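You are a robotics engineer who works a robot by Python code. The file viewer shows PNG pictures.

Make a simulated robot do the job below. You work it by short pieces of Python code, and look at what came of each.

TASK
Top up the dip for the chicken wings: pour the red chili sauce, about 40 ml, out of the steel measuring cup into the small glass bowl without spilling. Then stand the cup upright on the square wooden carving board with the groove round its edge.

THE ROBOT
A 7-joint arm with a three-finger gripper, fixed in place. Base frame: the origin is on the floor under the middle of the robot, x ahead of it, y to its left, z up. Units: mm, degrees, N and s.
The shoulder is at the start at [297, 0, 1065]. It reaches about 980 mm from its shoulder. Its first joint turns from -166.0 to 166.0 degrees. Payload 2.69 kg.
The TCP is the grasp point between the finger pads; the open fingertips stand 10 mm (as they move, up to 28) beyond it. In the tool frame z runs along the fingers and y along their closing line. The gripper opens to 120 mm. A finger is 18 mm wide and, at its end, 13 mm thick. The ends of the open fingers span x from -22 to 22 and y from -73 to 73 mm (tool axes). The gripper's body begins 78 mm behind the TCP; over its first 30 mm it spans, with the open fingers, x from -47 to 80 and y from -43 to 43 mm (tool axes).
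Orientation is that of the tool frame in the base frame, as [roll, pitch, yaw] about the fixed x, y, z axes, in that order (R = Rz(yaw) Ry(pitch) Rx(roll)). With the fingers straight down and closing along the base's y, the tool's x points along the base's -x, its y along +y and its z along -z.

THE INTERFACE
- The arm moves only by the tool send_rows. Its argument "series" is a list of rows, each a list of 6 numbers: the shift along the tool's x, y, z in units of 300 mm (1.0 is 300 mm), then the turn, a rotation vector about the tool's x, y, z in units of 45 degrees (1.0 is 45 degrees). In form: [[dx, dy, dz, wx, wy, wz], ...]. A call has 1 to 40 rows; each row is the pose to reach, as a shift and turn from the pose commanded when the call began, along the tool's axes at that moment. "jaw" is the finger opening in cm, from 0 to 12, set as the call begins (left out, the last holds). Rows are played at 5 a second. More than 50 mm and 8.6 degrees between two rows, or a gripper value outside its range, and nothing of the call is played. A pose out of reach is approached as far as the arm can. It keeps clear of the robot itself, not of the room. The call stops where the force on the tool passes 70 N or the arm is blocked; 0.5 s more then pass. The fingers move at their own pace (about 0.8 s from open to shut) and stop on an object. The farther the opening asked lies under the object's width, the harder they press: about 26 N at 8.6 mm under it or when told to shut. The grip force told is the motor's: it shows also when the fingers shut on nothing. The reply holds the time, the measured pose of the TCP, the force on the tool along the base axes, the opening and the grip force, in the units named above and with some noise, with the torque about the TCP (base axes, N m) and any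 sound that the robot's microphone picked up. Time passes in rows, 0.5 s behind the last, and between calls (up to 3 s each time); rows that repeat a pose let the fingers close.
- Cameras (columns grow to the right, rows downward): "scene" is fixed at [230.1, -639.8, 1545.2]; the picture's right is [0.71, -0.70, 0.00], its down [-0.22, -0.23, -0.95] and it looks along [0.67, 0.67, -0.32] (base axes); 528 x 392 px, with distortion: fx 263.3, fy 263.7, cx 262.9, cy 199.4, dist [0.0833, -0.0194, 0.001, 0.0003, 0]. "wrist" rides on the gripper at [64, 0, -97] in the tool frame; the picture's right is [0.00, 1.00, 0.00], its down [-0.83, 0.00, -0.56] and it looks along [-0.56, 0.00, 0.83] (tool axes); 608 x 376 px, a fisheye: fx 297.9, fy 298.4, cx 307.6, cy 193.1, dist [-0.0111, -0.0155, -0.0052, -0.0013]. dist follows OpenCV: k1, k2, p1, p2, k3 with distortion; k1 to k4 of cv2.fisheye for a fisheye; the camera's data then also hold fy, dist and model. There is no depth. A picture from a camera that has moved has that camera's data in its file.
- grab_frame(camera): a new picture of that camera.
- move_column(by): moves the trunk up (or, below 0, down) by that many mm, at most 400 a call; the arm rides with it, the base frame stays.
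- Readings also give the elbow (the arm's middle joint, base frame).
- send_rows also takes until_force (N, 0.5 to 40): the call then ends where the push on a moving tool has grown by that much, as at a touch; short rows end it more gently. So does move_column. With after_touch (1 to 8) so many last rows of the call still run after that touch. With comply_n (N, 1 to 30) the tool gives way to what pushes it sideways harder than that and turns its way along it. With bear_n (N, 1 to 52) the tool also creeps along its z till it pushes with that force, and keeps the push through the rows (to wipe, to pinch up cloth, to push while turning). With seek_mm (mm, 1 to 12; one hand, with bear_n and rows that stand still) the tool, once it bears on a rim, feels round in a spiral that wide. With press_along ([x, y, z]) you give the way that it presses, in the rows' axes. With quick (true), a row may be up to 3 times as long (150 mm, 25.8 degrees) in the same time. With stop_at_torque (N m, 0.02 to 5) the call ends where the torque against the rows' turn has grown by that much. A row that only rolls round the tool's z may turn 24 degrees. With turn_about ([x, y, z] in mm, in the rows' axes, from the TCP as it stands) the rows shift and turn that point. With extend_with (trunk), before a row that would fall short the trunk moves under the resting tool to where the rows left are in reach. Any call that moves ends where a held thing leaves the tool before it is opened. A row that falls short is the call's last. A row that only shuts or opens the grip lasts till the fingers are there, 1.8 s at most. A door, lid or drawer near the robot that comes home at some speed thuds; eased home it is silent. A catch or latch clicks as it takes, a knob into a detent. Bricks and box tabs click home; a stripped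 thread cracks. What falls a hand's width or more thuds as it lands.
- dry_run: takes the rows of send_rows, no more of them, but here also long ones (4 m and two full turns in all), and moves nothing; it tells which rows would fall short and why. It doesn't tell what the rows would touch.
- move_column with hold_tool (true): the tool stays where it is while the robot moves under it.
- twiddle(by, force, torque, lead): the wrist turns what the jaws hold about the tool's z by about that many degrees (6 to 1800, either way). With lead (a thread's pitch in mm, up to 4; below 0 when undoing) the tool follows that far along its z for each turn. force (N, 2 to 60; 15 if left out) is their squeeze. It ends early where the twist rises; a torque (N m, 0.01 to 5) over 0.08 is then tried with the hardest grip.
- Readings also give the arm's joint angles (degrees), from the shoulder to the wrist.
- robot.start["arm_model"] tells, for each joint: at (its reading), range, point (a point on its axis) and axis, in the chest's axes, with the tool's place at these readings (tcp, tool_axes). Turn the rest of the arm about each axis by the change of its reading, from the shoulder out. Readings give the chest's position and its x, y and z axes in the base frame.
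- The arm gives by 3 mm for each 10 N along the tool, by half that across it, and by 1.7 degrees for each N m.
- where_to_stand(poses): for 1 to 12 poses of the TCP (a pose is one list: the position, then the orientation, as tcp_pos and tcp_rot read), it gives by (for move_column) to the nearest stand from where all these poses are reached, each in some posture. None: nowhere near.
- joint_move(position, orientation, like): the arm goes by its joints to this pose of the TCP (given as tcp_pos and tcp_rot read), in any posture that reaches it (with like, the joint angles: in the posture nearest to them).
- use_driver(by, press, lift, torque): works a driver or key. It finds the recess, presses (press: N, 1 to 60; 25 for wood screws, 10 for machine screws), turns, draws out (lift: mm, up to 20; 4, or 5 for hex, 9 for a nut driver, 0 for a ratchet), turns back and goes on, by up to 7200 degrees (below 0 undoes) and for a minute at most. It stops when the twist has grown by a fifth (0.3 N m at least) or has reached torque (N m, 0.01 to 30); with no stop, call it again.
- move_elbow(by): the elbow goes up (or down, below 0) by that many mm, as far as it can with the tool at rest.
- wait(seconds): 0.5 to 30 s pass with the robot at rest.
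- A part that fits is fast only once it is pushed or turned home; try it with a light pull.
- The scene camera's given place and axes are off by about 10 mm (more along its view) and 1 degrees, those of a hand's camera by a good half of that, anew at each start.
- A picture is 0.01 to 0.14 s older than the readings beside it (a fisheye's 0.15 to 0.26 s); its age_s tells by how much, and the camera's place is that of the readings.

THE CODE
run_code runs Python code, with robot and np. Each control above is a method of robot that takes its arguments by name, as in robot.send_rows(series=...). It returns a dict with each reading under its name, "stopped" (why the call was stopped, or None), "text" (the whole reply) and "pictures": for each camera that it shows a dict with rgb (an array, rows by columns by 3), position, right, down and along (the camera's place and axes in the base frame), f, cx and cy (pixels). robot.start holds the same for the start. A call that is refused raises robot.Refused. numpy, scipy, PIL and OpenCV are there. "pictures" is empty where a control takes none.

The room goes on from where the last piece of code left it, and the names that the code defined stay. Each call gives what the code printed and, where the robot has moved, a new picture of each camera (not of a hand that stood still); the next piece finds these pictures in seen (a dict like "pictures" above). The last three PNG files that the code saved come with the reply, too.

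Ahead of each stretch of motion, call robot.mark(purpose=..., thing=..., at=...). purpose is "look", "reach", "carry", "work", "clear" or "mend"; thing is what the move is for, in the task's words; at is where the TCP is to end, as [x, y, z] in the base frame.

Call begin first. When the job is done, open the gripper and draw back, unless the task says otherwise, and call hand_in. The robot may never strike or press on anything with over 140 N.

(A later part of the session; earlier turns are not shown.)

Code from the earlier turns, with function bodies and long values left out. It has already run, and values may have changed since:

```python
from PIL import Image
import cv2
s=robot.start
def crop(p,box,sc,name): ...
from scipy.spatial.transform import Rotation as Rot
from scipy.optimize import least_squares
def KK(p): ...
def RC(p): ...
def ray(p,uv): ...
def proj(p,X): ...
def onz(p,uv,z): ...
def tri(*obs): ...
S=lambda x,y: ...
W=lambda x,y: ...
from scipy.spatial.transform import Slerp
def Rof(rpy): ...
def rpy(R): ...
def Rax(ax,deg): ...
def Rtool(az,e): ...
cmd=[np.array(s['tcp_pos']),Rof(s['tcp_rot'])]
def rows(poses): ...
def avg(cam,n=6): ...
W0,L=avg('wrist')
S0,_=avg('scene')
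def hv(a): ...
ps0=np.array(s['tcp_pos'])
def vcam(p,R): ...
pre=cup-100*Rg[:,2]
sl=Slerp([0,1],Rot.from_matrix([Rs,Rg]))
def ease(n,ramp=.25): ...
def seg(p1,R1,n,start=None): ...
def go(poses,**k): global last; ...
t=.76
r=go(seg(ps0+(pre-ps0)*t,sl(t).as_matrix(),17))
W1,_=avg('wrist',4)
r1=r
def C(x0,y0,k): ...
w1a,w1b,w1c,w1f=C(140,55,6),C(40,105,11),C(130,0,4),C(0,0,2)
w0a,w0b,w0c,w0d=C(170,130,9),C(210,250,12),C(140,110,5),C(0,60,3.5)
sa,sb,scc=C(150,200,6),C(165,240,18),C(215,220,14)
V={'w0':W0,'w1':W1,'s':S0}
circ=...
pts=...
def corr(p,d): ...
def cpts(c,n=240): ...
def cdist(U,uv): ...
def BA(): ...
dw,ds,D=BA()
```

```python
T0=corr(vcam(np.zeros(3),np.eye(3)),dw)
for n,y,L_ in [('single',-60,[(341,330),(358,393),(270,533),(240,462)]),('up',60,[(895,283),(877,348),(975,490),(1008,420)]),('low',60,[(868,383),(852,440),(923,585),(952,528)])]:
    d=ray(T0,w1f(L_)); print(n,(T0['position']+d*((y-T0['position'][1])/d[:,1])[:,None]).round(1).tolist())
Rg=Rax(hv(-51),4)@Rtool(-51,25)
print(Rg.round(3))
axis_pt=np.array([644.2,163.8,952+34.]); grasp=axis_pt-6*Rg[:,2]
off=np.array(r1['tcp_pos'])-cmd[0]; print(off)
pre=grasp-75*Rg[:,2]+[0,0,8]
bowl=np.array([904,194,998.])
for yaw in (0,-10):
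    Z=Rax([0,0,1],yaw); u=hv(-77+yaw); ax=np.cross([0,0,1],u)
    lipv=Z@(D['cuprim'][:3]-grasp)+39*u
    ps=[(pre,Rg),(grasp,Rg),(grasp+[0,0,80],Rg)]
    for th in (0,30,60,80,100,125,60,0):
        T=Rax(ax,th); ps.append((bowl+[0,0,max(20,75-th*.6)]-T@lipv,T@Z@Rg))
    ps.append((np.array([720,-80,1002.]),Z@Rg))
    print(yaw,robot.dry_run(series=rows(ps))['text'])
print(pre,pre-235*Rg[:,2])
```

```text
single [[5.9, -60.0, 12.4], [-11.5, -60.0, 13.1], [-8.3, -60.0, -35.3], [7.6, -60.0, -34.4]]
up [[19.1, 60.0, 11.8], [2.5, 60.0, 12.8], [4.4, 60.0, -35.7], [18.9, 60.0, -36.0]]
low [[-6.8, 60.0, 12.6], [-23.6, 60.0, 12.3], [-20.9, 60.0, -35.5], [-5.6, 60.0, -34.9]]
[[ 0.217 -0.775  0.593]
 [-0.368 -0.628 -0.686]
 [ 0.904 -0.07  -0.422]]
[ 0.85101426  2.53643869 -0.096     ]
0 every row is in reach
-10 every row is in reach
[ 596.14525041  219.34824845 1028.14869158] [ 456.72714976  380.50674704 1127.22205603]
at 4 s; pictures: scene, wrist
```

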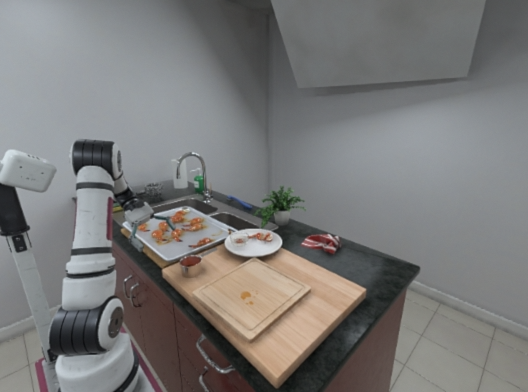

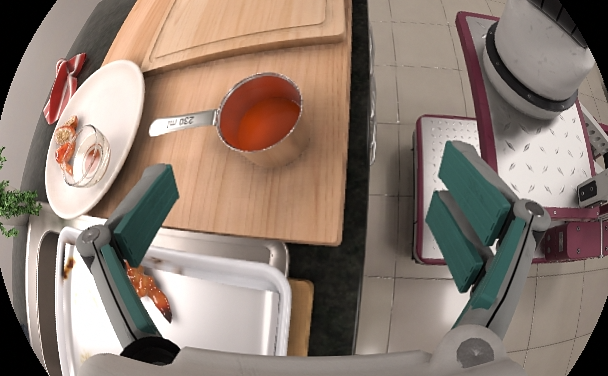

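```python
robot.mark(purpose='reach',thing='steel measuring cup',at=grasp.round().tolist())
r2=go(seg(pre-off,Rg,8))
W2,_=avg('wrist',4)
def overlay(p,curves,box,k,name,dots=True):
    im=Image.fromarray(p['rgb']).crop(box); im=np.array(im.resize((int(im.width*k),int(im.height*k)),Image.BICUBIC))
    for X in curves:
        for u in (proj(p,np.atleast_2d(X))-box[:2]+.5)*k-.5:
            if np.all(np.abs(u)<5000): cv2.circle(im,(int(round(u[0])),int(round(u[1]))),1,(0,255,255),-1)
    Image.fromarray(im).save(name)
overlay(corr(W2,dw),[cpts(D[n],48) for n in circ]+[D[n] for n in pts],(60,0,420,220),3.2,'a.png')
crop(W2,(160,50,400,210),5,'b.png')
crop(W2,(70,0,200,110),9,'c.png')
print(cmd[0])
```

```text
time: 6.4
tcp_pos: [595.7, 216.8, 1027.3]
tcp_rot: [-171.0, -64.5, -59.1]
wrist_force: [0.1, -0.2, -0.1]
moment: [0.02, 0.02, -0.01]
gripper_width: 120.0
grasp_force: 0.0
joint angles: [-51.0, 25.2, 19.4, 124.6, -58.6, 87.5, -19.5]
elbow: [411.3, 161.4, 1404.0]
joints allow a turn about the tool's z of: [80.0, -160.0]
trunk travel left (down, up): [-362.0, 224.0]
chest position: [297.0, 0.8, 1064.4]
chest axes: [[1.0, 0.0, -0.0008], [0.0, 1.0, -0.0008], [0.0008, 0.0008, 1.0]]
[ 595.29423616  216.81180976 1028.24469158]
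at 6 s; pictures: scene, wrist, a.png, b.png, c.png
```

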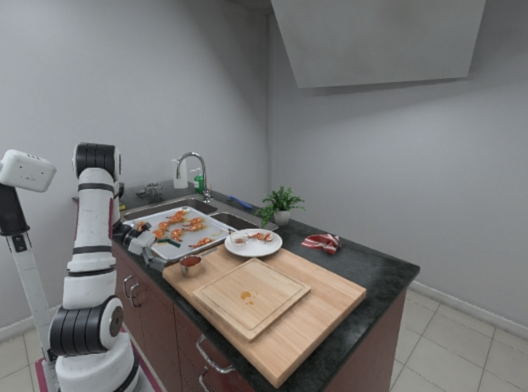

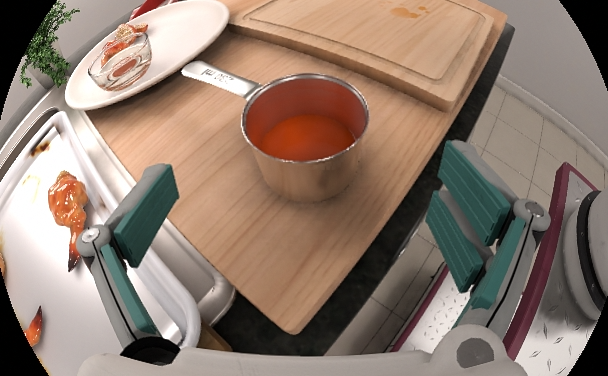

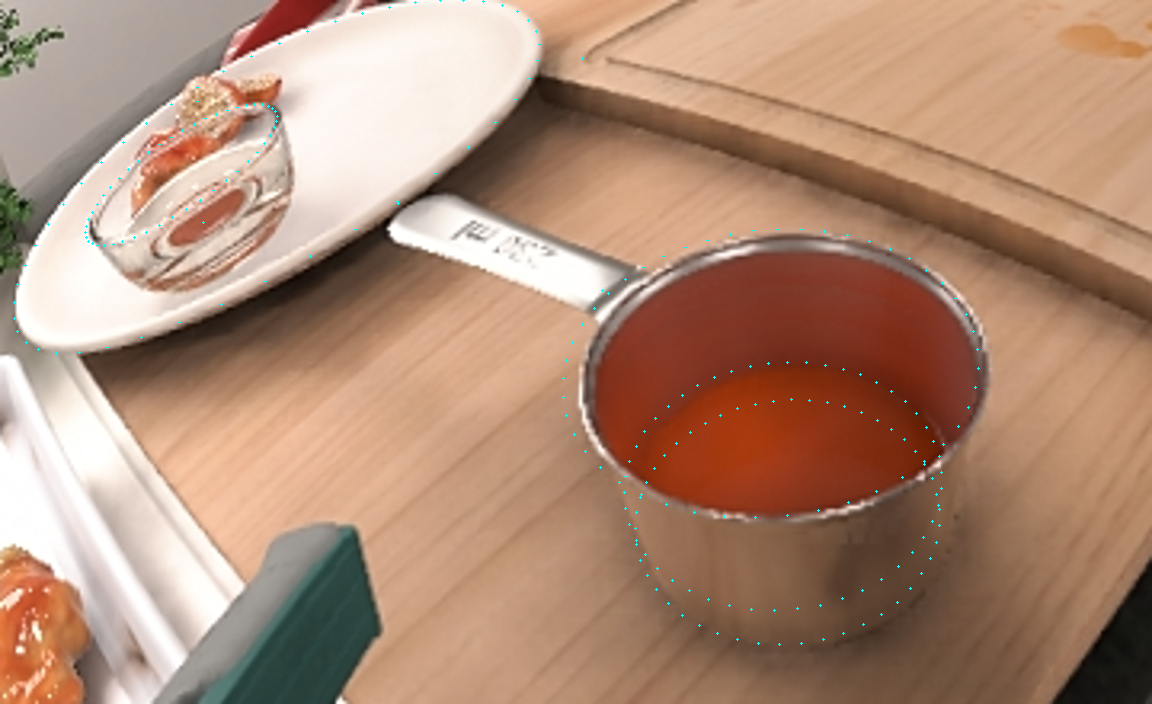

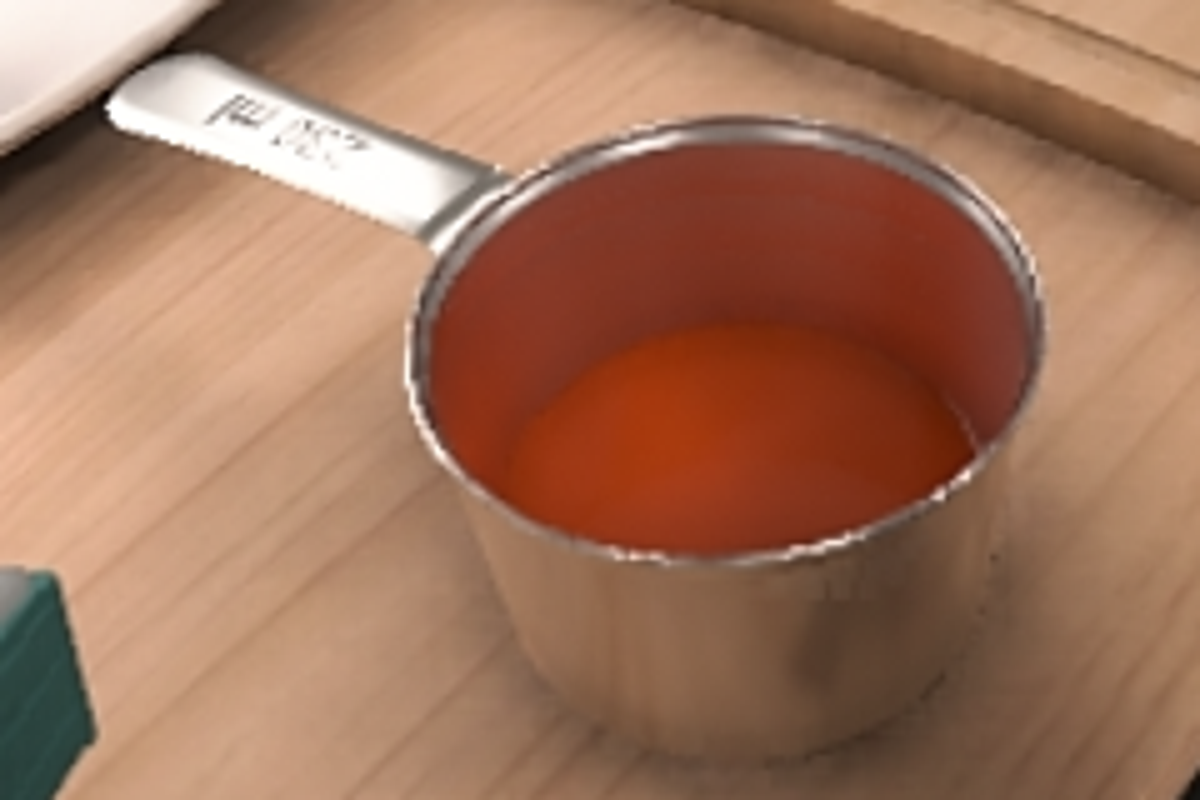

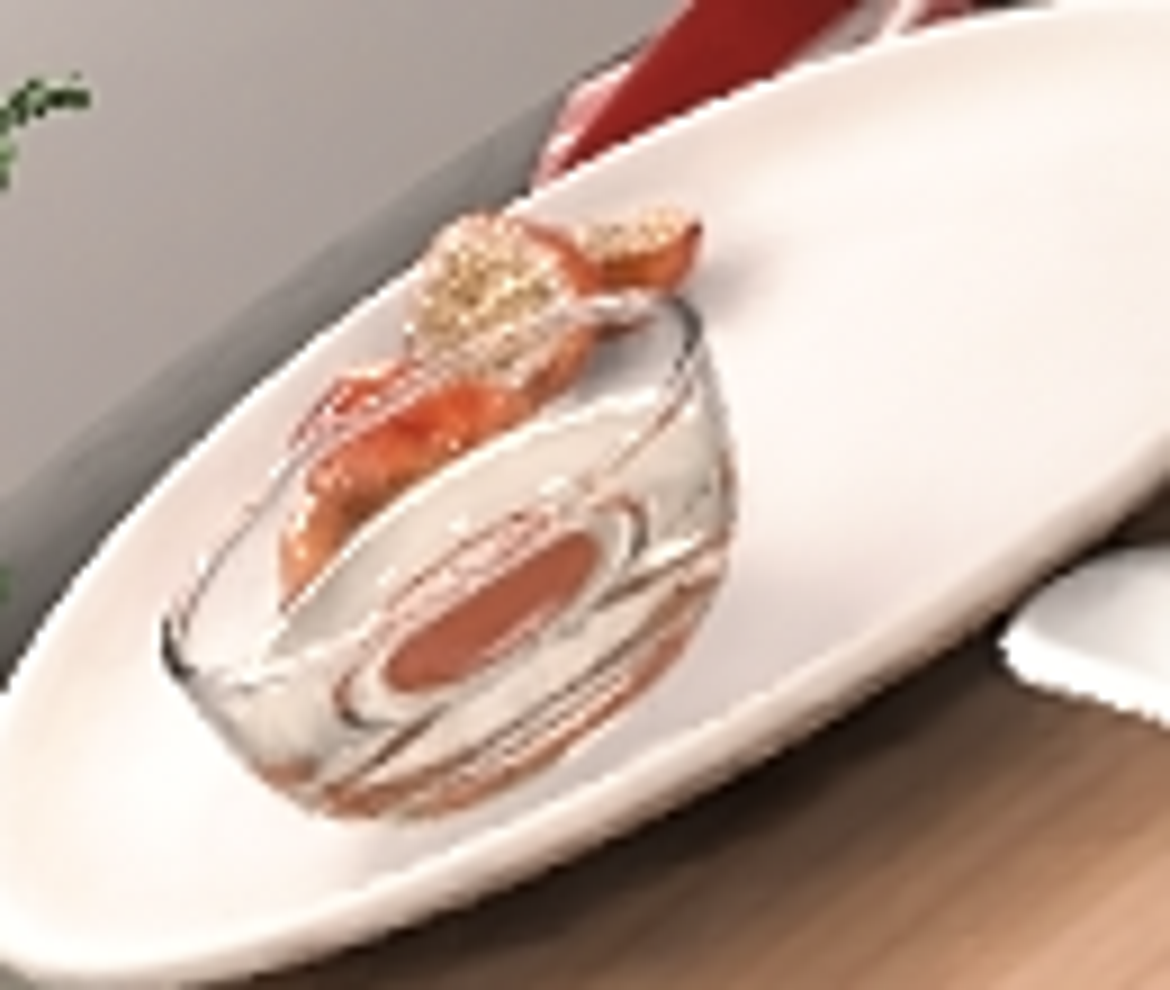

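```python
w2a,w2b,w2c=C(60,0,3.2),C(160,50,5),C(70,0,9)
V['w2']=W2
circ['cuprim'][1]['w2']=w2b([(750,114),(640,125),(540,163),(435,265),(405,350),(420,430),(480,500),(570,547),(700,566),(830,552),(945,498),(1020,415),(1046,330),(1020,235),(950,167),(850,125)])
circ['cupbase'][1]['w2']=w2b([(555,700),(630,748),(730,765),(830,750),(910,705),(975,620)])
circ['sauce'][1]['w2']=w2b([(520,430),(590,365),(680,328),(770,320),(870,340),(945,395)])
circ['bowlrim'][1]['w2']=w2c([(163,645),(200,565),(290,455),(420,365),(560,305),(650,288),(698,320),(675,395),(590,490),(320,655),(215,685)])
circ['plate'][1]['w2']=w2a([(16,300),(45,230),(110,158),(250,52),(350,12),(500,3),(542,50),(510,110),(440,175),(320,255),(200,320),(80,352),(30,340)])
pts['htip'][1]['w2']=w2b((140,72)); pts['hroot'][1]['w2']=w2b((460,205)); pts['bcorner'][1]['w2']=(294,335); pts['groove2'][1]['w2']=w2a((590,60)); pts['wing'][1]['w2']=(69,271); pts['bone'][1]['w2']=w2c((487,290))
pads=[([9,-60,10],(341,330)),([-9,-60,10],(358,393)),([22,60,10],(895,283)),([4,60,10],(877,348)),([-4,60,10],(868,383)),([-22,60,10],(852,440))]
def BA(verb=False):
    wk=[k for k in V if k[0]=='w']; nb=12+6*len(wk)
    def unpack(x):
        o=nb;D={}
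        for n in circ: D[n]=x[o:o+4];o+=4
        for n in pts: D[n]=x[o:o+3];o+=3
        return D
    def cams(x):
        Q={k:corr(corr(V[k],x[:6]),x[12+6*i:18+6*i]) for i,k in enumerate(wk)}; Q['s']=corr(V['s'],x[6:12]); return Q
    def res(x,verb=False):
        D=unpack(x); Q=cams(x)
        R=[x[:6]/[3,3,4,.4,.4,.4],x[6:12]/[7,7,12,.8,.8,.8],x[12:nb]/np.tile([1,1,1,.15,.15,.15],len(wk))]
        T0=corr(vcam(np.zeros(3),np.eye(3)),x[:6])
        e=(proj(T0,[a for a,b in pads])-w1f([b for a,b in pads])).ravel(); R.append(e/3)
        if verb: print('pads',e.round(1))
        for n,(c,ob) in circ.items():
            for k,uv in ob.items():
                e=cdist(proj(Q[k],cpts(D[n])),uv); R.append(e/.5)
                if verb: print(n,k,round(float(np.sqrt((e**2).mean())),2),end='; ')
        for n,(c,ob) in pts.items():
            for k,uv in ob.items():
                e=proj(Q[k],D[n])-uv; R.append(e/.8)
                if verb: print(n,k,e.round(1),end='; ')
        R.append((D['cuprim'][:2]-D['cupbase'][:2])/.2);R.append((D['cuprim'][:2]-D['sauce'][:2])/.2)
        R.append([(D['groove1'][2]-D['groove2'][2])/.5,(D['groove1'][2]-D['ccorner'][2])/1,(D['cupbase'][2]-1-D['bcorner'][2])/1.5])
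        return np.concatenate(R)
    x0=np.concatenate([np.zeros(nb)]+[D.get(n,c) for n,(c,_) in circ.items()]+[D.get(n,c) for n,(c,_) in pts.items()]).astype(float)
    o=least_squares(res,x0,loss='soft_l1',x_scale='jac',max_nfev=60); sd=np.sqrt(np.diag(np.linalg.inv(o.jac.T@o.jac)))
    res(o.x,verb); print('\ncams',o.x[:nb].round(2).reshape(-1,6),sd[:12].round(2)); D_=unpack(o.x); E=unpack(sd)
    for n in D_: print(n,D_[n].round(1),E[n].round(1))
    return o.x[:6],o.x[6:12],D_
dw,ds,D=BA(True)
for r_,w_ in ((s,W0),(r1,W1),(r2,W2)):
    R_=Rof(r_['tcp_rot']); print(R_.T@(w_['position']-r_['tcp_pos']),(RC(w_)@R_).round(4).tolist())
```

```text
pads [-0.5 -1.2 -0.6  0.7  0.1 -1.4  0.2  2.4  0.6 -0.4 -0.3  1.2]
cuprim w0 0.44; cuprim w1 0.38; cuprim s 0.24; cuprim w2 0.39; cupbase w0 0.71; cupbase w1 0.4; cupbase s 0.27; cupbase w2 0.55; sauce w0 0.52; sauce w1 0.22; sauce w2 0.34; bowlrim w0 0.29; bowlrim w1 0.37; bowlrim s 0.28; bowlrim w2 0.38; plate w0 0.52; plate w1 0.68; plate s 0.31; plate w2 0.58; htip w0 [-0.4 -0.4]; htip w1 [0.2 0.1]; htip s [0.3 0.1]; htip w2 [-0.4 -0.2]; hroot w0 [-0.1 -0.4]; hroot w1 [-0.6 -0.2]; hroot s [-0.5  0.3]; hroot w2 [0.  0.1]; bcorner w0 [-0.8 -0.1]; bcorner w1 [ 0.7 -0.6]; bcorner s [-1.1  0.1]; bcorner w2 [-1.6  0.1]; ccorner w0 [-0.7  0.1]; ccorner w1 [-0.1  0.3]; ccorner s [-0.4 -0.2]; groove1 w0 [ 0.3 -0.4]; groove1 w1 [-0.  0.]; groove1 s [2.2 0.5]; groove2 w0 [ 0.1 -0.7]; groove2 w1 [ 0.1 -0.2]; groove2 s [-0.1 -0.3]; groove2 w2 [-0.5 -0.6]; wing w0 [0.4 0.1]; wing w1 [0.1 0.1]; wing s [-0.3 -0.4]; wing w2 [ 0.2 -0.2]; bsauce w0 [0.2 0.1]; bsauce w1 [ 0.1 -0.1]; bsauce s [-0.1  0.2]; bone w0 [-0.3  0.2]; bone w1 [0.3 0. ]; bone w2 [-0.2  0. ]; traystain w0 [-0.7 -0.3]; traystain w1 [-0.2  0.5]; traystain s [ 0.3 -0.2]; 
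cams [[ 0.17 -1.46 -3.06 -0.47  0.26 -0.36]
 [ 2.73 -0.58 -2.8  -0.77 -0.15  0.04]
 [-0.01  0.07  0.11  0.26 -0.09 -0.  ]
 [ 1.53 -0.13  0.09 -0.04  0.09  0.01]
 [-0.95 -0.29 -0.09 -0.19  0.04 -0.06]] [0.7  0.66 1.29 0.19 0.15 0.27 6.48 5.68 7.52 0.27 0.35 0.35]
cuprim [ 641.9  163.5 1003.9   39.7] [1.6 1.2 2.  0.3]
cupbase [641.9 163.5 953.2  35.7] [1.6 1.2 2.4 0.6]
sauce [641.9 163.5 967.1  35.1] [1.6 1.2 2.3 0.6]
bowlrim [902.3 194.1 999.2  42.4] [3.6 1.8 2.3 0.4]
plate [947.7 149.9 972.7 129.6] [4.  2.  2.5 1.1]
htip [ 764.2  171.  1002.5] [3.2 1.8 2.7]
hroot [ 686.6  166.5 1001.3] [2.6 1.8 2.8]
bcorner [571.3 264.8 951.8] [1.4 1.1 2.7]
ccorner [576.9  45.7 966. ] [1.7 2.3 2.5]
groove1 [600.3  25.5 966.1] [1.9 2.4 2.5]
groove2 [849.3  40.5 966. ] [3.4 2.5 2.5]
wing [743.6 370.2 945.2] [3.6 2.  3.9]
bsauce [900.1 195.1 973.6] [5.  2.1 3.6]
bone [1005.8  151.1  983.5] [9.7 3.3 4.7]
traystain [967.7 352.7 944.4] [7.4 2.8 5. ]
[ 64.3  -0.1 -95.9] [[0.0057, 1.0, -0.0007], [-0.8313, 0.0044, -0.5557], [-0.5557, 0.0037, 0.8313]]
[ 65.44679703   0.92377641 -96.16799569] [[0.0032, 0.9999, 0.0012], [-0.83, 0.0032, -0.5579], [-0.5578, 0.0008, 0.83]]
[ 64.19739183   1.83381443 -98.25686748] [[0.0024, 1.0, 0.0018], [-0.8306, 0.003, -0.5569], [-0.5569, -0.0001, 0.8306]]
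at 6 s; pictures: none, as the robot has not moved
```

```python
axis_pt=np.array([642.2,163.8,953.2+35]); grasp=axis_pt-4*Rg[:,2]
robot.mark(purpose='reach',thing='steel measuring cup',at=grasp.round().tolist())
r3=go(seg(grasp,Rg,7))
W3,_=avg('wrist',3)
overlay(corr(W3,dw),[cpts(D[n],48) for n in circ]+[D[n] for n in pts],(0,0,608,376),2,'a.png')
print(cmd[0])
```

```text
time: 8.3
tcp_pos: [639.1, 165.0, 989.8]
tcp_rot: [-171.0, -64.5, -59.1]
wrist_force: [-0.6, 0.4, 0.9]
moment: [-0.04, -0.03, 0.0]
gripper_width: 120.0
grasp_force: 0.1
joint angles: [-45.4, 27.7, 15.0, 130.1, -67.3, 79.3, -15.7]
elbow: [437.2, 159.1, 1394.7]
joints allow a turn about the tool's z of: [190.0, -160.0]
trunk travel left (down, up): [-362.0, 224.0]
chest position: [297.1, 0.8, 1064.3]
chest axes: [[1.0, 0.0, -0.0009], [0.0, 1.0, -0.0008], [0.0009, 0.0008, 1.0]]
[639.82692595 166.54312338 989.88635514]
at 8 s; pictures: scene, wrist, a.png
```

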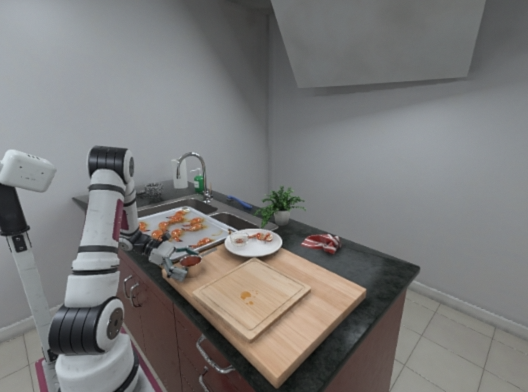

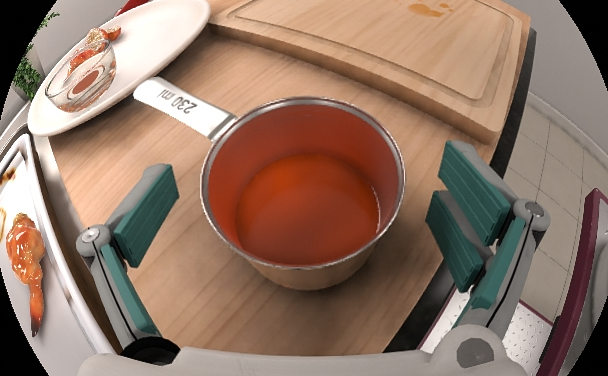

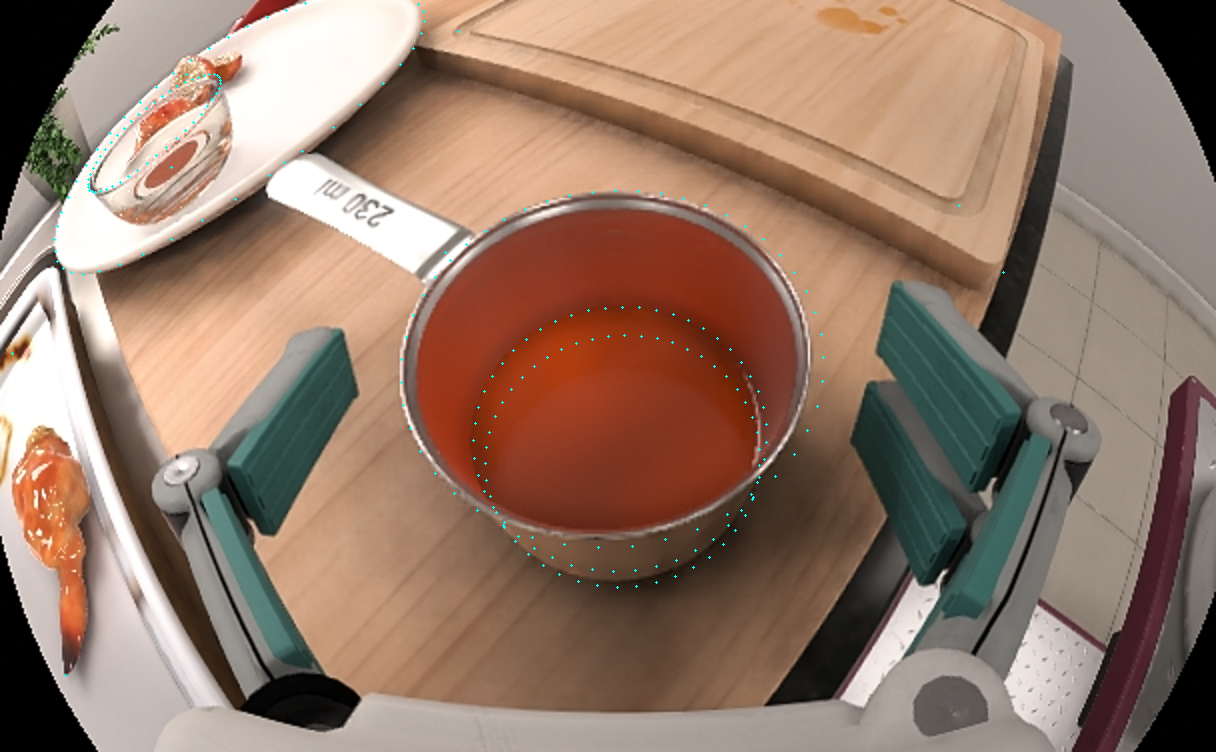

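```python
V['w3']=W3
rim3=w1f([(620,192),(540,202),(480,236),(425,295),(401,370),(415,435),(460,495),(530,532),(605,541),(690,522),(765,470),(803,405),(811,350),(790,285),(745,233),(690,202)])
circ['cuprim'][1]['w3']=rim3
T0=corr(vcam(np.zeros(3),np.eye(3)),dw)
def circ3(c,n,r,N=240):
    n=np.array(n)/np.linalg.norm(n); a=np.cross(n,[0,1,0.]); a/=np.linalg.norm(a); b=np.cross(n,a); t=np.linspace(0,2*np.pi,N+1)[:,None]
    return c+r*(np.cos(t)*a+np.sin(t)*b)
n0=Rg.T@[0,0,1]
o=least_squares(lambda c:cdist(proj(T0,circ3(c,n0,39.6)),rim3),[14,0,-2]); print('rim in tool',o.x,'rel base',Rg@o.x,np.std(o.fun)); c3=o.x
r4=go([(grasp,Rg)]*2,jaw=6.2)
W4,_=avg('wrist',3)
overlay(dict(T0,rgb=W4['rgb']),[circ3(c3,n0,39.6,60),circ3(c3-50.7*n0,n0,35.7,60)],(120,60,480,320),3.3,'a.png')
```

```text
rim in tool [13.03346762 -1.76796383  0.03173407] rel base [ 4.21549881 -3.7110698  11.89350714] 0.8070722762811777
time: 9.2
tcp_pos: [639.8, 165.4, 989.9]
tcp_rot: [-171.2, -64.5, -59.0]
wrist_force: [-0.8, -1.4, 2.4]
mean force: [-0.01, -0.17, 1.39]
moment: [0.0, -0.02, 0.0]
gripper_width: 76.9
grasp_force: 25.8
joint angles: [-45.3, 27.7, 15.0, 130.0, -67.3, 79.4, -16.0]
elbow: [437.2, 159.1, 1394.7]
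joints allow a turn about the tool's z of: [190.0, -160.0]
trunk travel left (down, up): [-362.0, 224.0]
chest position: [297.0, 0.7, 1064.4]
chest axes: [[1.0, 0.0, -0.0008], [0.0, 1.0, -0.0008], [0.0008, 0.0008, 1.0]]
at 9 s; pictures: scene, wrist, a.png
```

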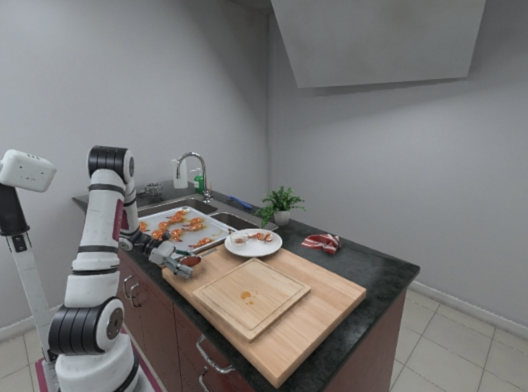

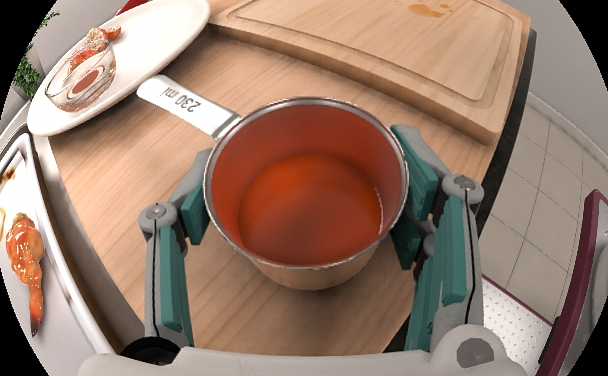

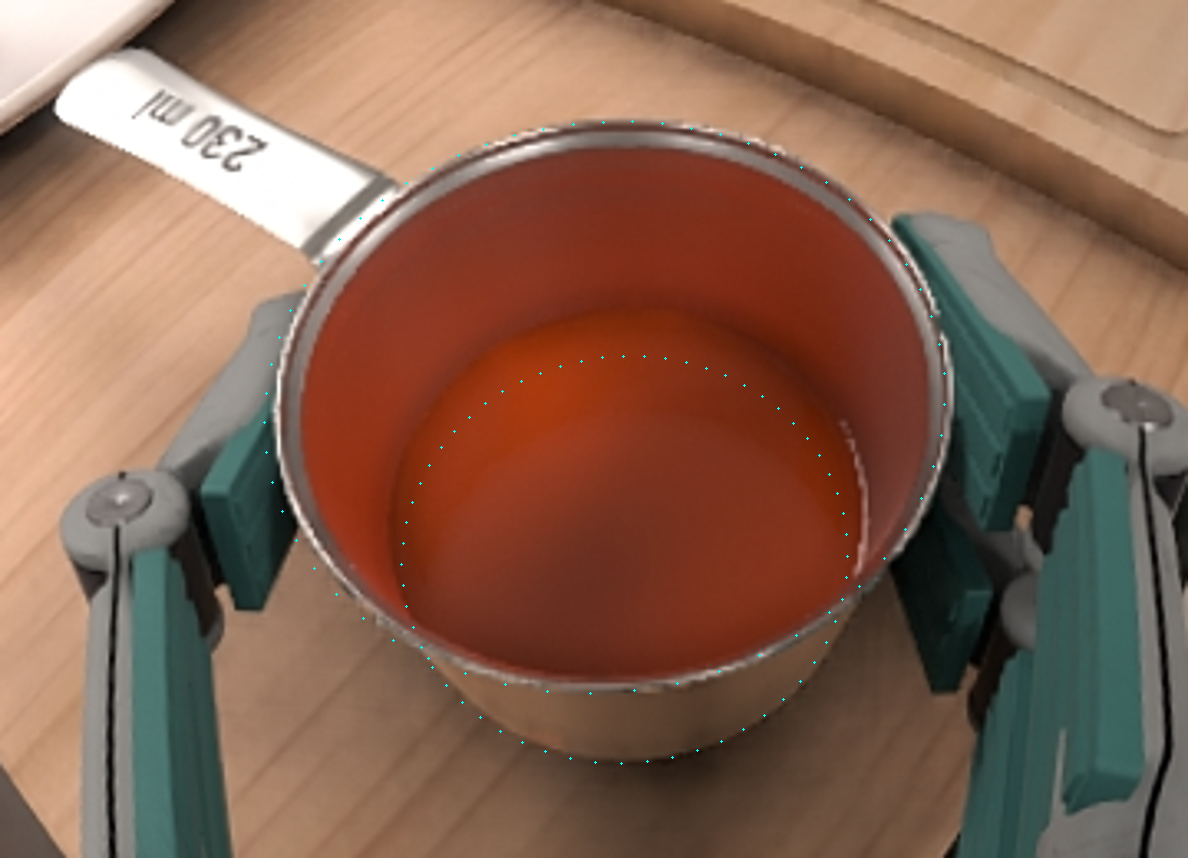

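```python
cT=np.array([13.5,-.5,-.8])           # rim centre in the tool frame
bowl=D['bowlrim'][:3].copy()
print('plant frond',tri((corr(S0,ds),sa((675,165))),(corr(W0,dw),w0c((755,1070))),(corr(W1,dw),w1f((80,420)))))
u=hv(-77); ax=np.cross([0,0,1],u); lipv=Rg@cT+39.6*u
def pourpose(th,back=None,h=None):
    if h is None: h=np.interp(th,[0,25,40,50,60,75,90,130],[72,54,40,32,26,21,20,22])
    if back is None: back=np.interp(th,[0,25,45,80,110,130],[24,18,13,11,6,5])
    T=Rax(ax,th); return (bowl-back*u+[0,0,h]-T@lipv,T@Rg)
# body points in the tool frame
cupP=np.vstack([circ3(cT-n0*50.7*t,n0,39.6-4*t,48) for t in np.linspace(0,1,18)])
hdir=Rg.T@hv(3.5); hs=Rg.T@hv(93.5)
hanP=np.array([cT+hdir*a+hs*b-2*n0 for a in np.linspace(40,124,15) for b in (-11,11)])
finP=np.array([[x,y,z] for x in np.linspace(-22,22,9) for y in (38,53) for z in np.linspace(-30,23,10)]+[[x,y,z] for x in (-9,9) for y in (-38,-53) for z in np.linspace(-30,23,10)])
br=cpts(D['bowlrim'])
for th in (0,15,25,40,50,60,75,90,105,120):
    p,R=pourpose(th); out=[]
    for B in (cupP,hanP,finP):
        X=B@R.T+p; out.append((round(float(np.sqrt(((X[:,None]-br[None])**2).sum(2)).min()),1),round(float(X[:,2].min()))))
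    print(th,p.round(),out,'wrist',(p-235*R[:,2]).round())
# volume held against tilt
g=np.mgrid[-38:38:.5,-38:38:.5,0:49:.5].reshape(3,-1).T; g=g[np.hypot(g[:,0],g[:,1])<34.3+3.4*g[:,2]/49]
print([(th,round(float(((g[:,2]-49)*np.cos(np.radians(th))-(g[:,0]-37.7)*np.sin(np.radians(th))<0).sum()*.125/1000),1)) for th in (40,45,50,55,60,70,80,86)])
def bez(P,t):
    P=[np.array(p,float) for p in P]
    while len(P)>1: P=[a+(b-a)*t for a,b in zip(P,P[1:])]
    return P[0]
pe,Re=pourpose(25)
ts=ease(18,.3)
carry=[(bez([grasp,grasp+[0,0,95],pe+[-120,-10,22],pe],t),Rax(ax,25*np.clip((t-.5)/.5,0,1)**1.5)@Rg) for t in ts]
for p,R in carry:
    X=np.vstack([cupP,hanP,finP])@R.T+p; print(p.round(),round(float(np.sqrt(((X[:,None]-br[None])**2).sum(2)).min())),round(X[:,2].min()),end=' | ')
print(robot.dry_run(series=rows(carry+[pourpose(t) for t in range(30,131,10)]))['text'])
```

```text
plant frond (array([1123.8,  272.1,  943.5]), [1.6, 2.7, 2.4])
0 [ 885.  260. 1059.] [(21.3, 1021), (72.1, 1069), (28.6, 1025)] wrist [ 746.  421. 1158.]
15 [ 886.  258. 1060.] [(13.8, 1013), (66.5, 1061), (27.1, 1019)] wrist [ 753.  388. 1204.]
25 [ 886.  255. 1061.] [(9.8, 1009), (62.7, 1055), (27.6, 1017)] wrist [ 760.  359. 1230.]
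40 [ 888.  248. 1058.] [(8.1, 1003), (53.2, 1043), (23.3, 1012)] wrist [ 773.  305. 1255.]
50 [ 889.  243. 1057.] [(9.0, 1002), (47.8, 1036), (19.8, 1011)] wrist [ 782.  265. 1265.]
60 [ 890.  238. 1057.] [(10.6, 1003), (44.0, 1031), (16.7, 1012)] wrist [ 791.  223. 1270.]
75 [ 893.  228. 1060.] [(15.1, 1011), (41.2, 1028), (13.5, 1013)] wrist [ 806.  159. 1267.]
90 [ 896.  215. 1063.] [(22.6, 1019), (41.0, 1028), (13.9, 1013)] wrist [ 821.   96. 1252.]
105 [ 899.  201. 1066.] [(31.5, 1020), (41.4, 1028), (16.5, 1015)] wrist [ 834.   38. 1222.]
120 [ 902.  188. 1065.] [(34.0, 1021), (40.6, 1029), (19.3, 1018)] wrist [ 845.  -10. 1179.]
[(40, 73.0), (45, 57.6), (50, 45.0), (55, 34.4), (60, 25.4), (70, 11.6), (80, 2.6), (86, 0.0)]
[640. 167. 993.] 95 955 | [ 640.  167. 1001.] 95 963 | [ 643.  168. 1013.] 95 974 | [ 648.  171. 1026.] 94 988 | [ 656.  176. 1039.] 92 1000 | [ 668.  183. 1049.] 90 1011 | [ 682.  190. 1058.] 86 1020 | [ 699.  198. 1065.] 83 1026 | [ 718.  207. 1069.] 82 1031 | [ 739.  216. 1072.] 82 1033 | [ 761.  225. 1073.] 73 1032 | [ 785.  233. 1073.] 55 1030 | [ 809.  241. 1071.] 40 1026 | [ 833.  247. 1069.] 27 1022 | [ 855.  251. 1066.] 19 1017 | [ 872.  254. 1063.] 14 1013 | [ 883.  255. 1061.] 11 1010 | [ 886.  255. 1061.] 10 1009 | every row is in reach
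at 9 s; pictures: scene, wrist
```

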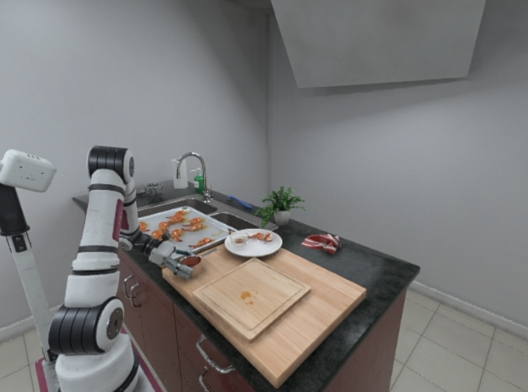

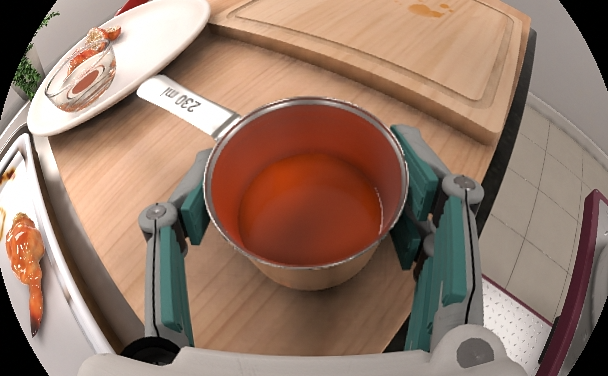

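```python
pe=pe+[0,0,3]
carry=[(bez([grasp,grasp+[0,0,95],pe+[-120,-10,22],pe],t),Rax(ax,25*np.clip((t-.5)/.5,0,1)**1.5)@Rg) for t in ts]
robot.mark(purpose='carry',thing='steel measuring cup to the small glass bowl',at=pe.round().tolist())
r5=go(carry)
W5,_=avg('wrist',4); S5,_=avg('scene',4)
overlay(corr(W5,dw),[cpts(D[n],60) for n in ('bowlrim','plate')]+[circ3(cT,n0,39.6,60)@cmd[1].T+cmd[0]],(0,0,608,376),2,'a.png')
overlay(corr(S5,ds),[cpts(D['bowlrim'],24),circ3(cT,n0,39.6,24)@cmd[1].T+cmd[0]],(195,190,295,265),11,'b.png')
crop(W5,(250,20,430,160),6,'c.png')
print(cmd[0],rpy(cmd[1]))
```

```text
time: 13.3
tcp_pos: [884.3, 257.2, 1064.3]
tcp_rot: [-160.9, -40.5, -67.4]
wrist_force: [-0.2, -0.5, -1.8]
moment: [-0.02, 0.0, -0.01]
gripper_width: 76.9
grasp_force: 25.8
joint angles: [-28.1, 36.0, 15.3, 82.5, -58.6, 67.1, -52.9]
elbow: [520.4, 131.0, 1360.6]
joints allow a turn about the tool's z of: [300.0, -120.0]
trunk travel left (down, up): [-362.0, 224.0]
chest position: [297.3, 0.8, 1064.2]
chest axes: [[1.0, 0.0, -0.0011], [0.0, 1.0, -0.0008], [0.0011, 0.0008, 1.0]]
[ 886.22627901  255.43452043 1063.51877756] [-161.01333399  -40.32708391  -67.3006743 ]
at 13 s; pictures: scene, wrist, a.png, b.png, c.png
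```

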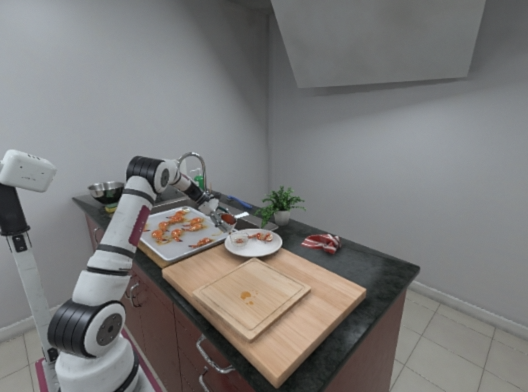

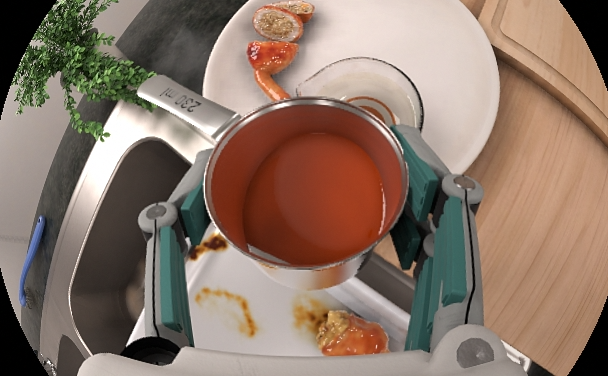

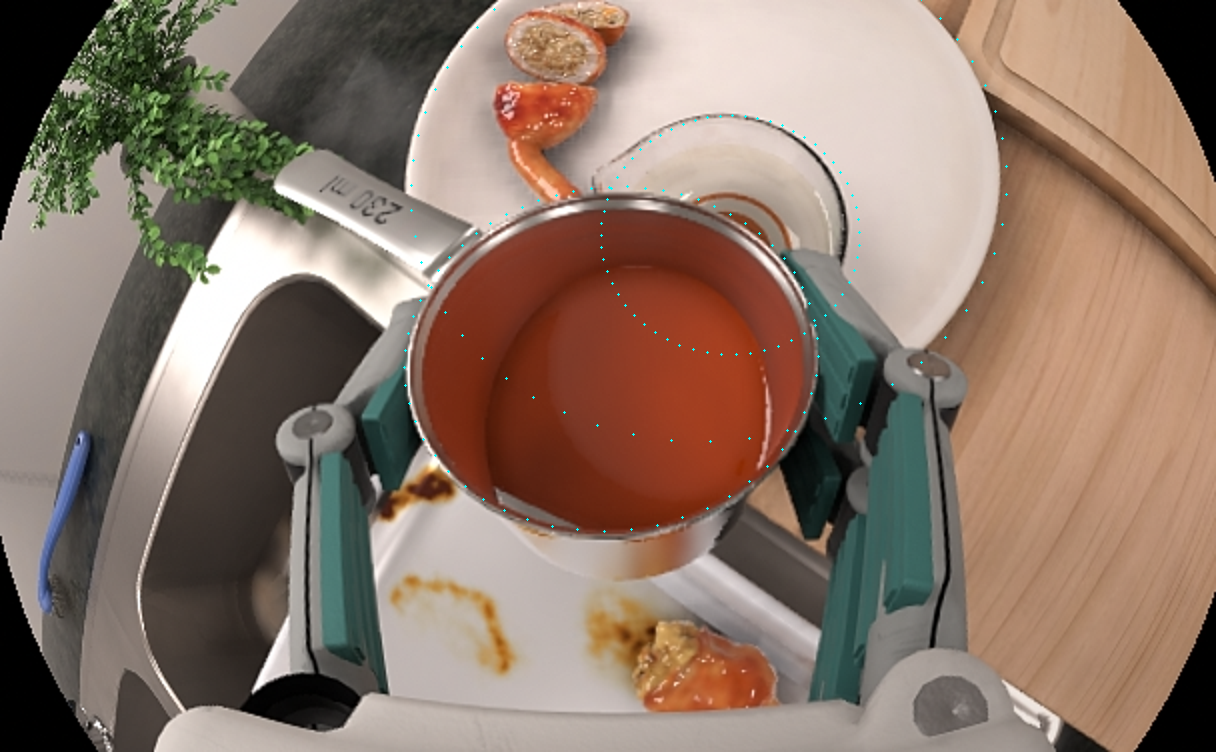

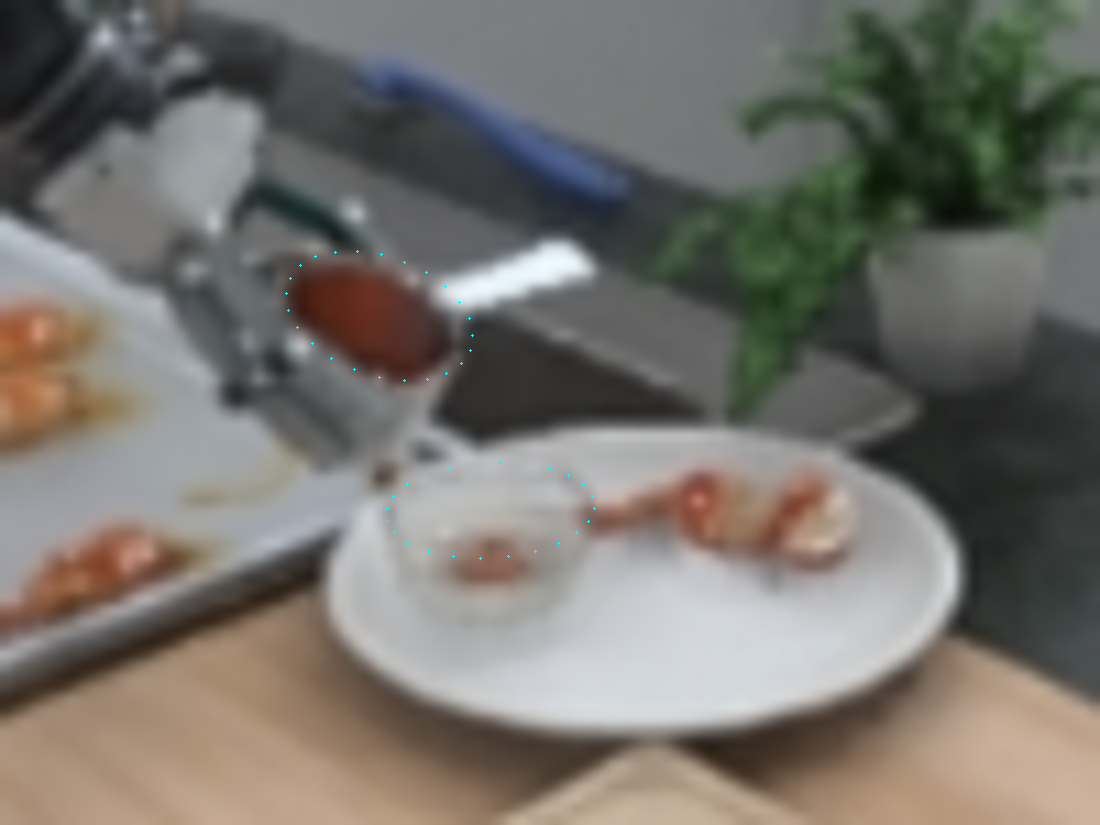

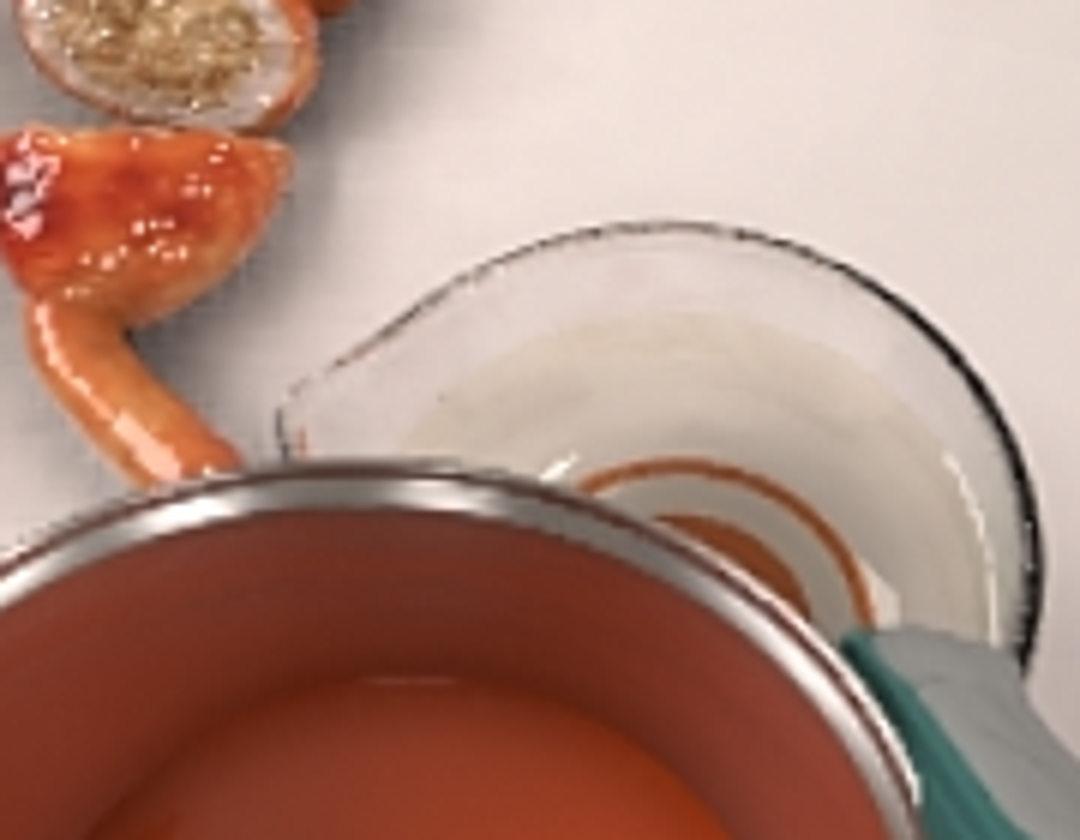

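```python
w5c=C(250,20,6); V['w5']=W5
circ['bowlrim'][1]['w5']=w5c([(480,266),(570,232),(670,220),(780,237),(880,283),(965,355),(1020,445),(1044,560),(1035,650)])
circ['plate'][1]['w5']=w1f([(405,190),(420,110),(460,35),(945,30),(985,100),(1000,180),(985,260),(945,325)])
pts['groove2'][1]['w5']=w1f((992,66)); pts['bone'][1]['w5']=w1f((553,48)); pts['traystain'][1]['w5']=w1f((432,487))
dw,ds,D=BA()
b5=onz(corr(W5,dw),circ['bowlrim'][1]['w5'],D['bowlrim'][2])
o=least_squares(lambda c:np.hypot(*(b5[:,:2]-c).T)-D['bowlrim'][3],bowl[:2]); print('bowl in this view',o.x,o.fun.round(1))
print('tcp by camera',W5['position']-cmd[1]@[64,0,-97])
```

```text
cams [[ 0.27 -1.9  -3.18 -0.69  0.25 -0.38]
 [ 4.43 -0.49 -7.09 -0.76 -0.11 -0.01]
 [ 0.12  0.09  0.04  0.4  -0.04 -0.04]
 [ 0.79  0.1   0.47  0.03  0.08  0.  ]
 [-1.61 -0.06  0.66 -0.1  -0.01 -0.09]
 [ 0.39 -0.08 -1.67 -0.15 -0.04  0.04]
 [ 0.1  -0.3  -0.14 -0.02  0.06  0.03]] [0.65 0.62 1.23 0.16 0.13 0.21 6.83 5.65 5.87 0.26 0.33 0.33]
cuprim [ 643.4  163.1 1002.1   39.9] [1.  1.  1.6 0.3]
cupbase [643.4 163.2 951.1  36. ] [1.  1.  2.  0.5]
sauce [643.4 163.2 965.   35.3] [1.  1.  1.9 0.5]
bowlrim [906.  194.1 997.2  42.6] [1.4 1.1 1.5 0.3]
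plate [951.2 150.  970.8 130.7] [1.7 1.3 1.5 0.6]
htip [ 766.4  170.9 1000.8] [2.6 1.4 2.3]
hroot [688.3 166.3 999.6] [2.2 1.6 2.5]
bcorner [572.1 265.2 949.7] [1.1 1.1 2.4]
ccorner [578.   44.7 963.8] [1.3 2.  1.9]
groove1 [601.6  24.3 963.9] [1.4 2.  1.8]
groove2 [851.8  40.2 963.8] [1.7 1.6 1.8]
wing [745.4 371.4 943.6] [3.3 1.8 3.8]
bsauce [903.3 195.2 971.7] [4.  1.6 3.1]
bone [1023.8  148.2  975.2] [3.  1.8 2.6]
traystain [962.8 345.1 946.5] [6.5 5.5 5.4]
bowl in this view [906.16251418 194.55724872] [-0.2 -0.   0.1  0.  -0.1  0.1  0.1 -0.1 -0.1]
tcp by camera [ 885.69211245  256.02974581 1063.15647748]
at 13 s; pictures: none, as the robot has not moved
```

```python
from scipy.interpolate import PchipInterpolator
bowl=np.array([906.3,194,998.5])
thf=PchipInterpolator([-1,0,1,6,26,34,36,37],[25,25,27,48,92,113,115,115])
ths=[float(thf(i)) for i in range(1,37)]
print(np.round(ths))
robot.mark(purpose='work',thing='pour the red chili sauce into the small glass bowl',at=pourpose(115)[0].round().tolist())
r6=go([pourpose(t) for t in ths])
W6,_=avg('wrist',1); S6,_=avg('scene',1)
crop(W6,(170,10,470,290),4,'a.png')
crop(S6,(195,190,295,265),11,'b.png')
```

```text
[ 27.  30.  35.  40.  44.  48.  51.  54.  56.  59.  61.  64.  66.  68.
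  70.  72.  74.  75.  77.  79.  81.  83.  85.  87.  90.  92.  95.  98.
 101. 104. 107. 109. 111. 113. 114. 115.]
time: 21.5
tcp_pos: [903.1, 191.8, 1065.6]
tcp_rot: [-146.1, 48.7, -65.8]
wrist_force: [-0.2, -0.5, 0.7]
moment: [0.04, 0.01, 0.0]
gripper_width: 76.9
grasp_force: 26.2
joint angles: [41.3, 53.2, 69.3, 94.4, 5.3, 32.3, -98.8]
elbow: [560.3, -188.4, 1290.2]
joints allow a turn about the tool's z of: [310.0, -120.0]
trunk travel left (down, up): [-362.0, 224.0]
chest position: [298.7, -0.5, 1062.5]
chest axes: [[1.0, 0.0, -0.0012], [0.0, 1.0, 0.0], [0.0012, 0.0, 1.0]]
at 22 s; pictures: scene, wrist, a.png, b.png
```

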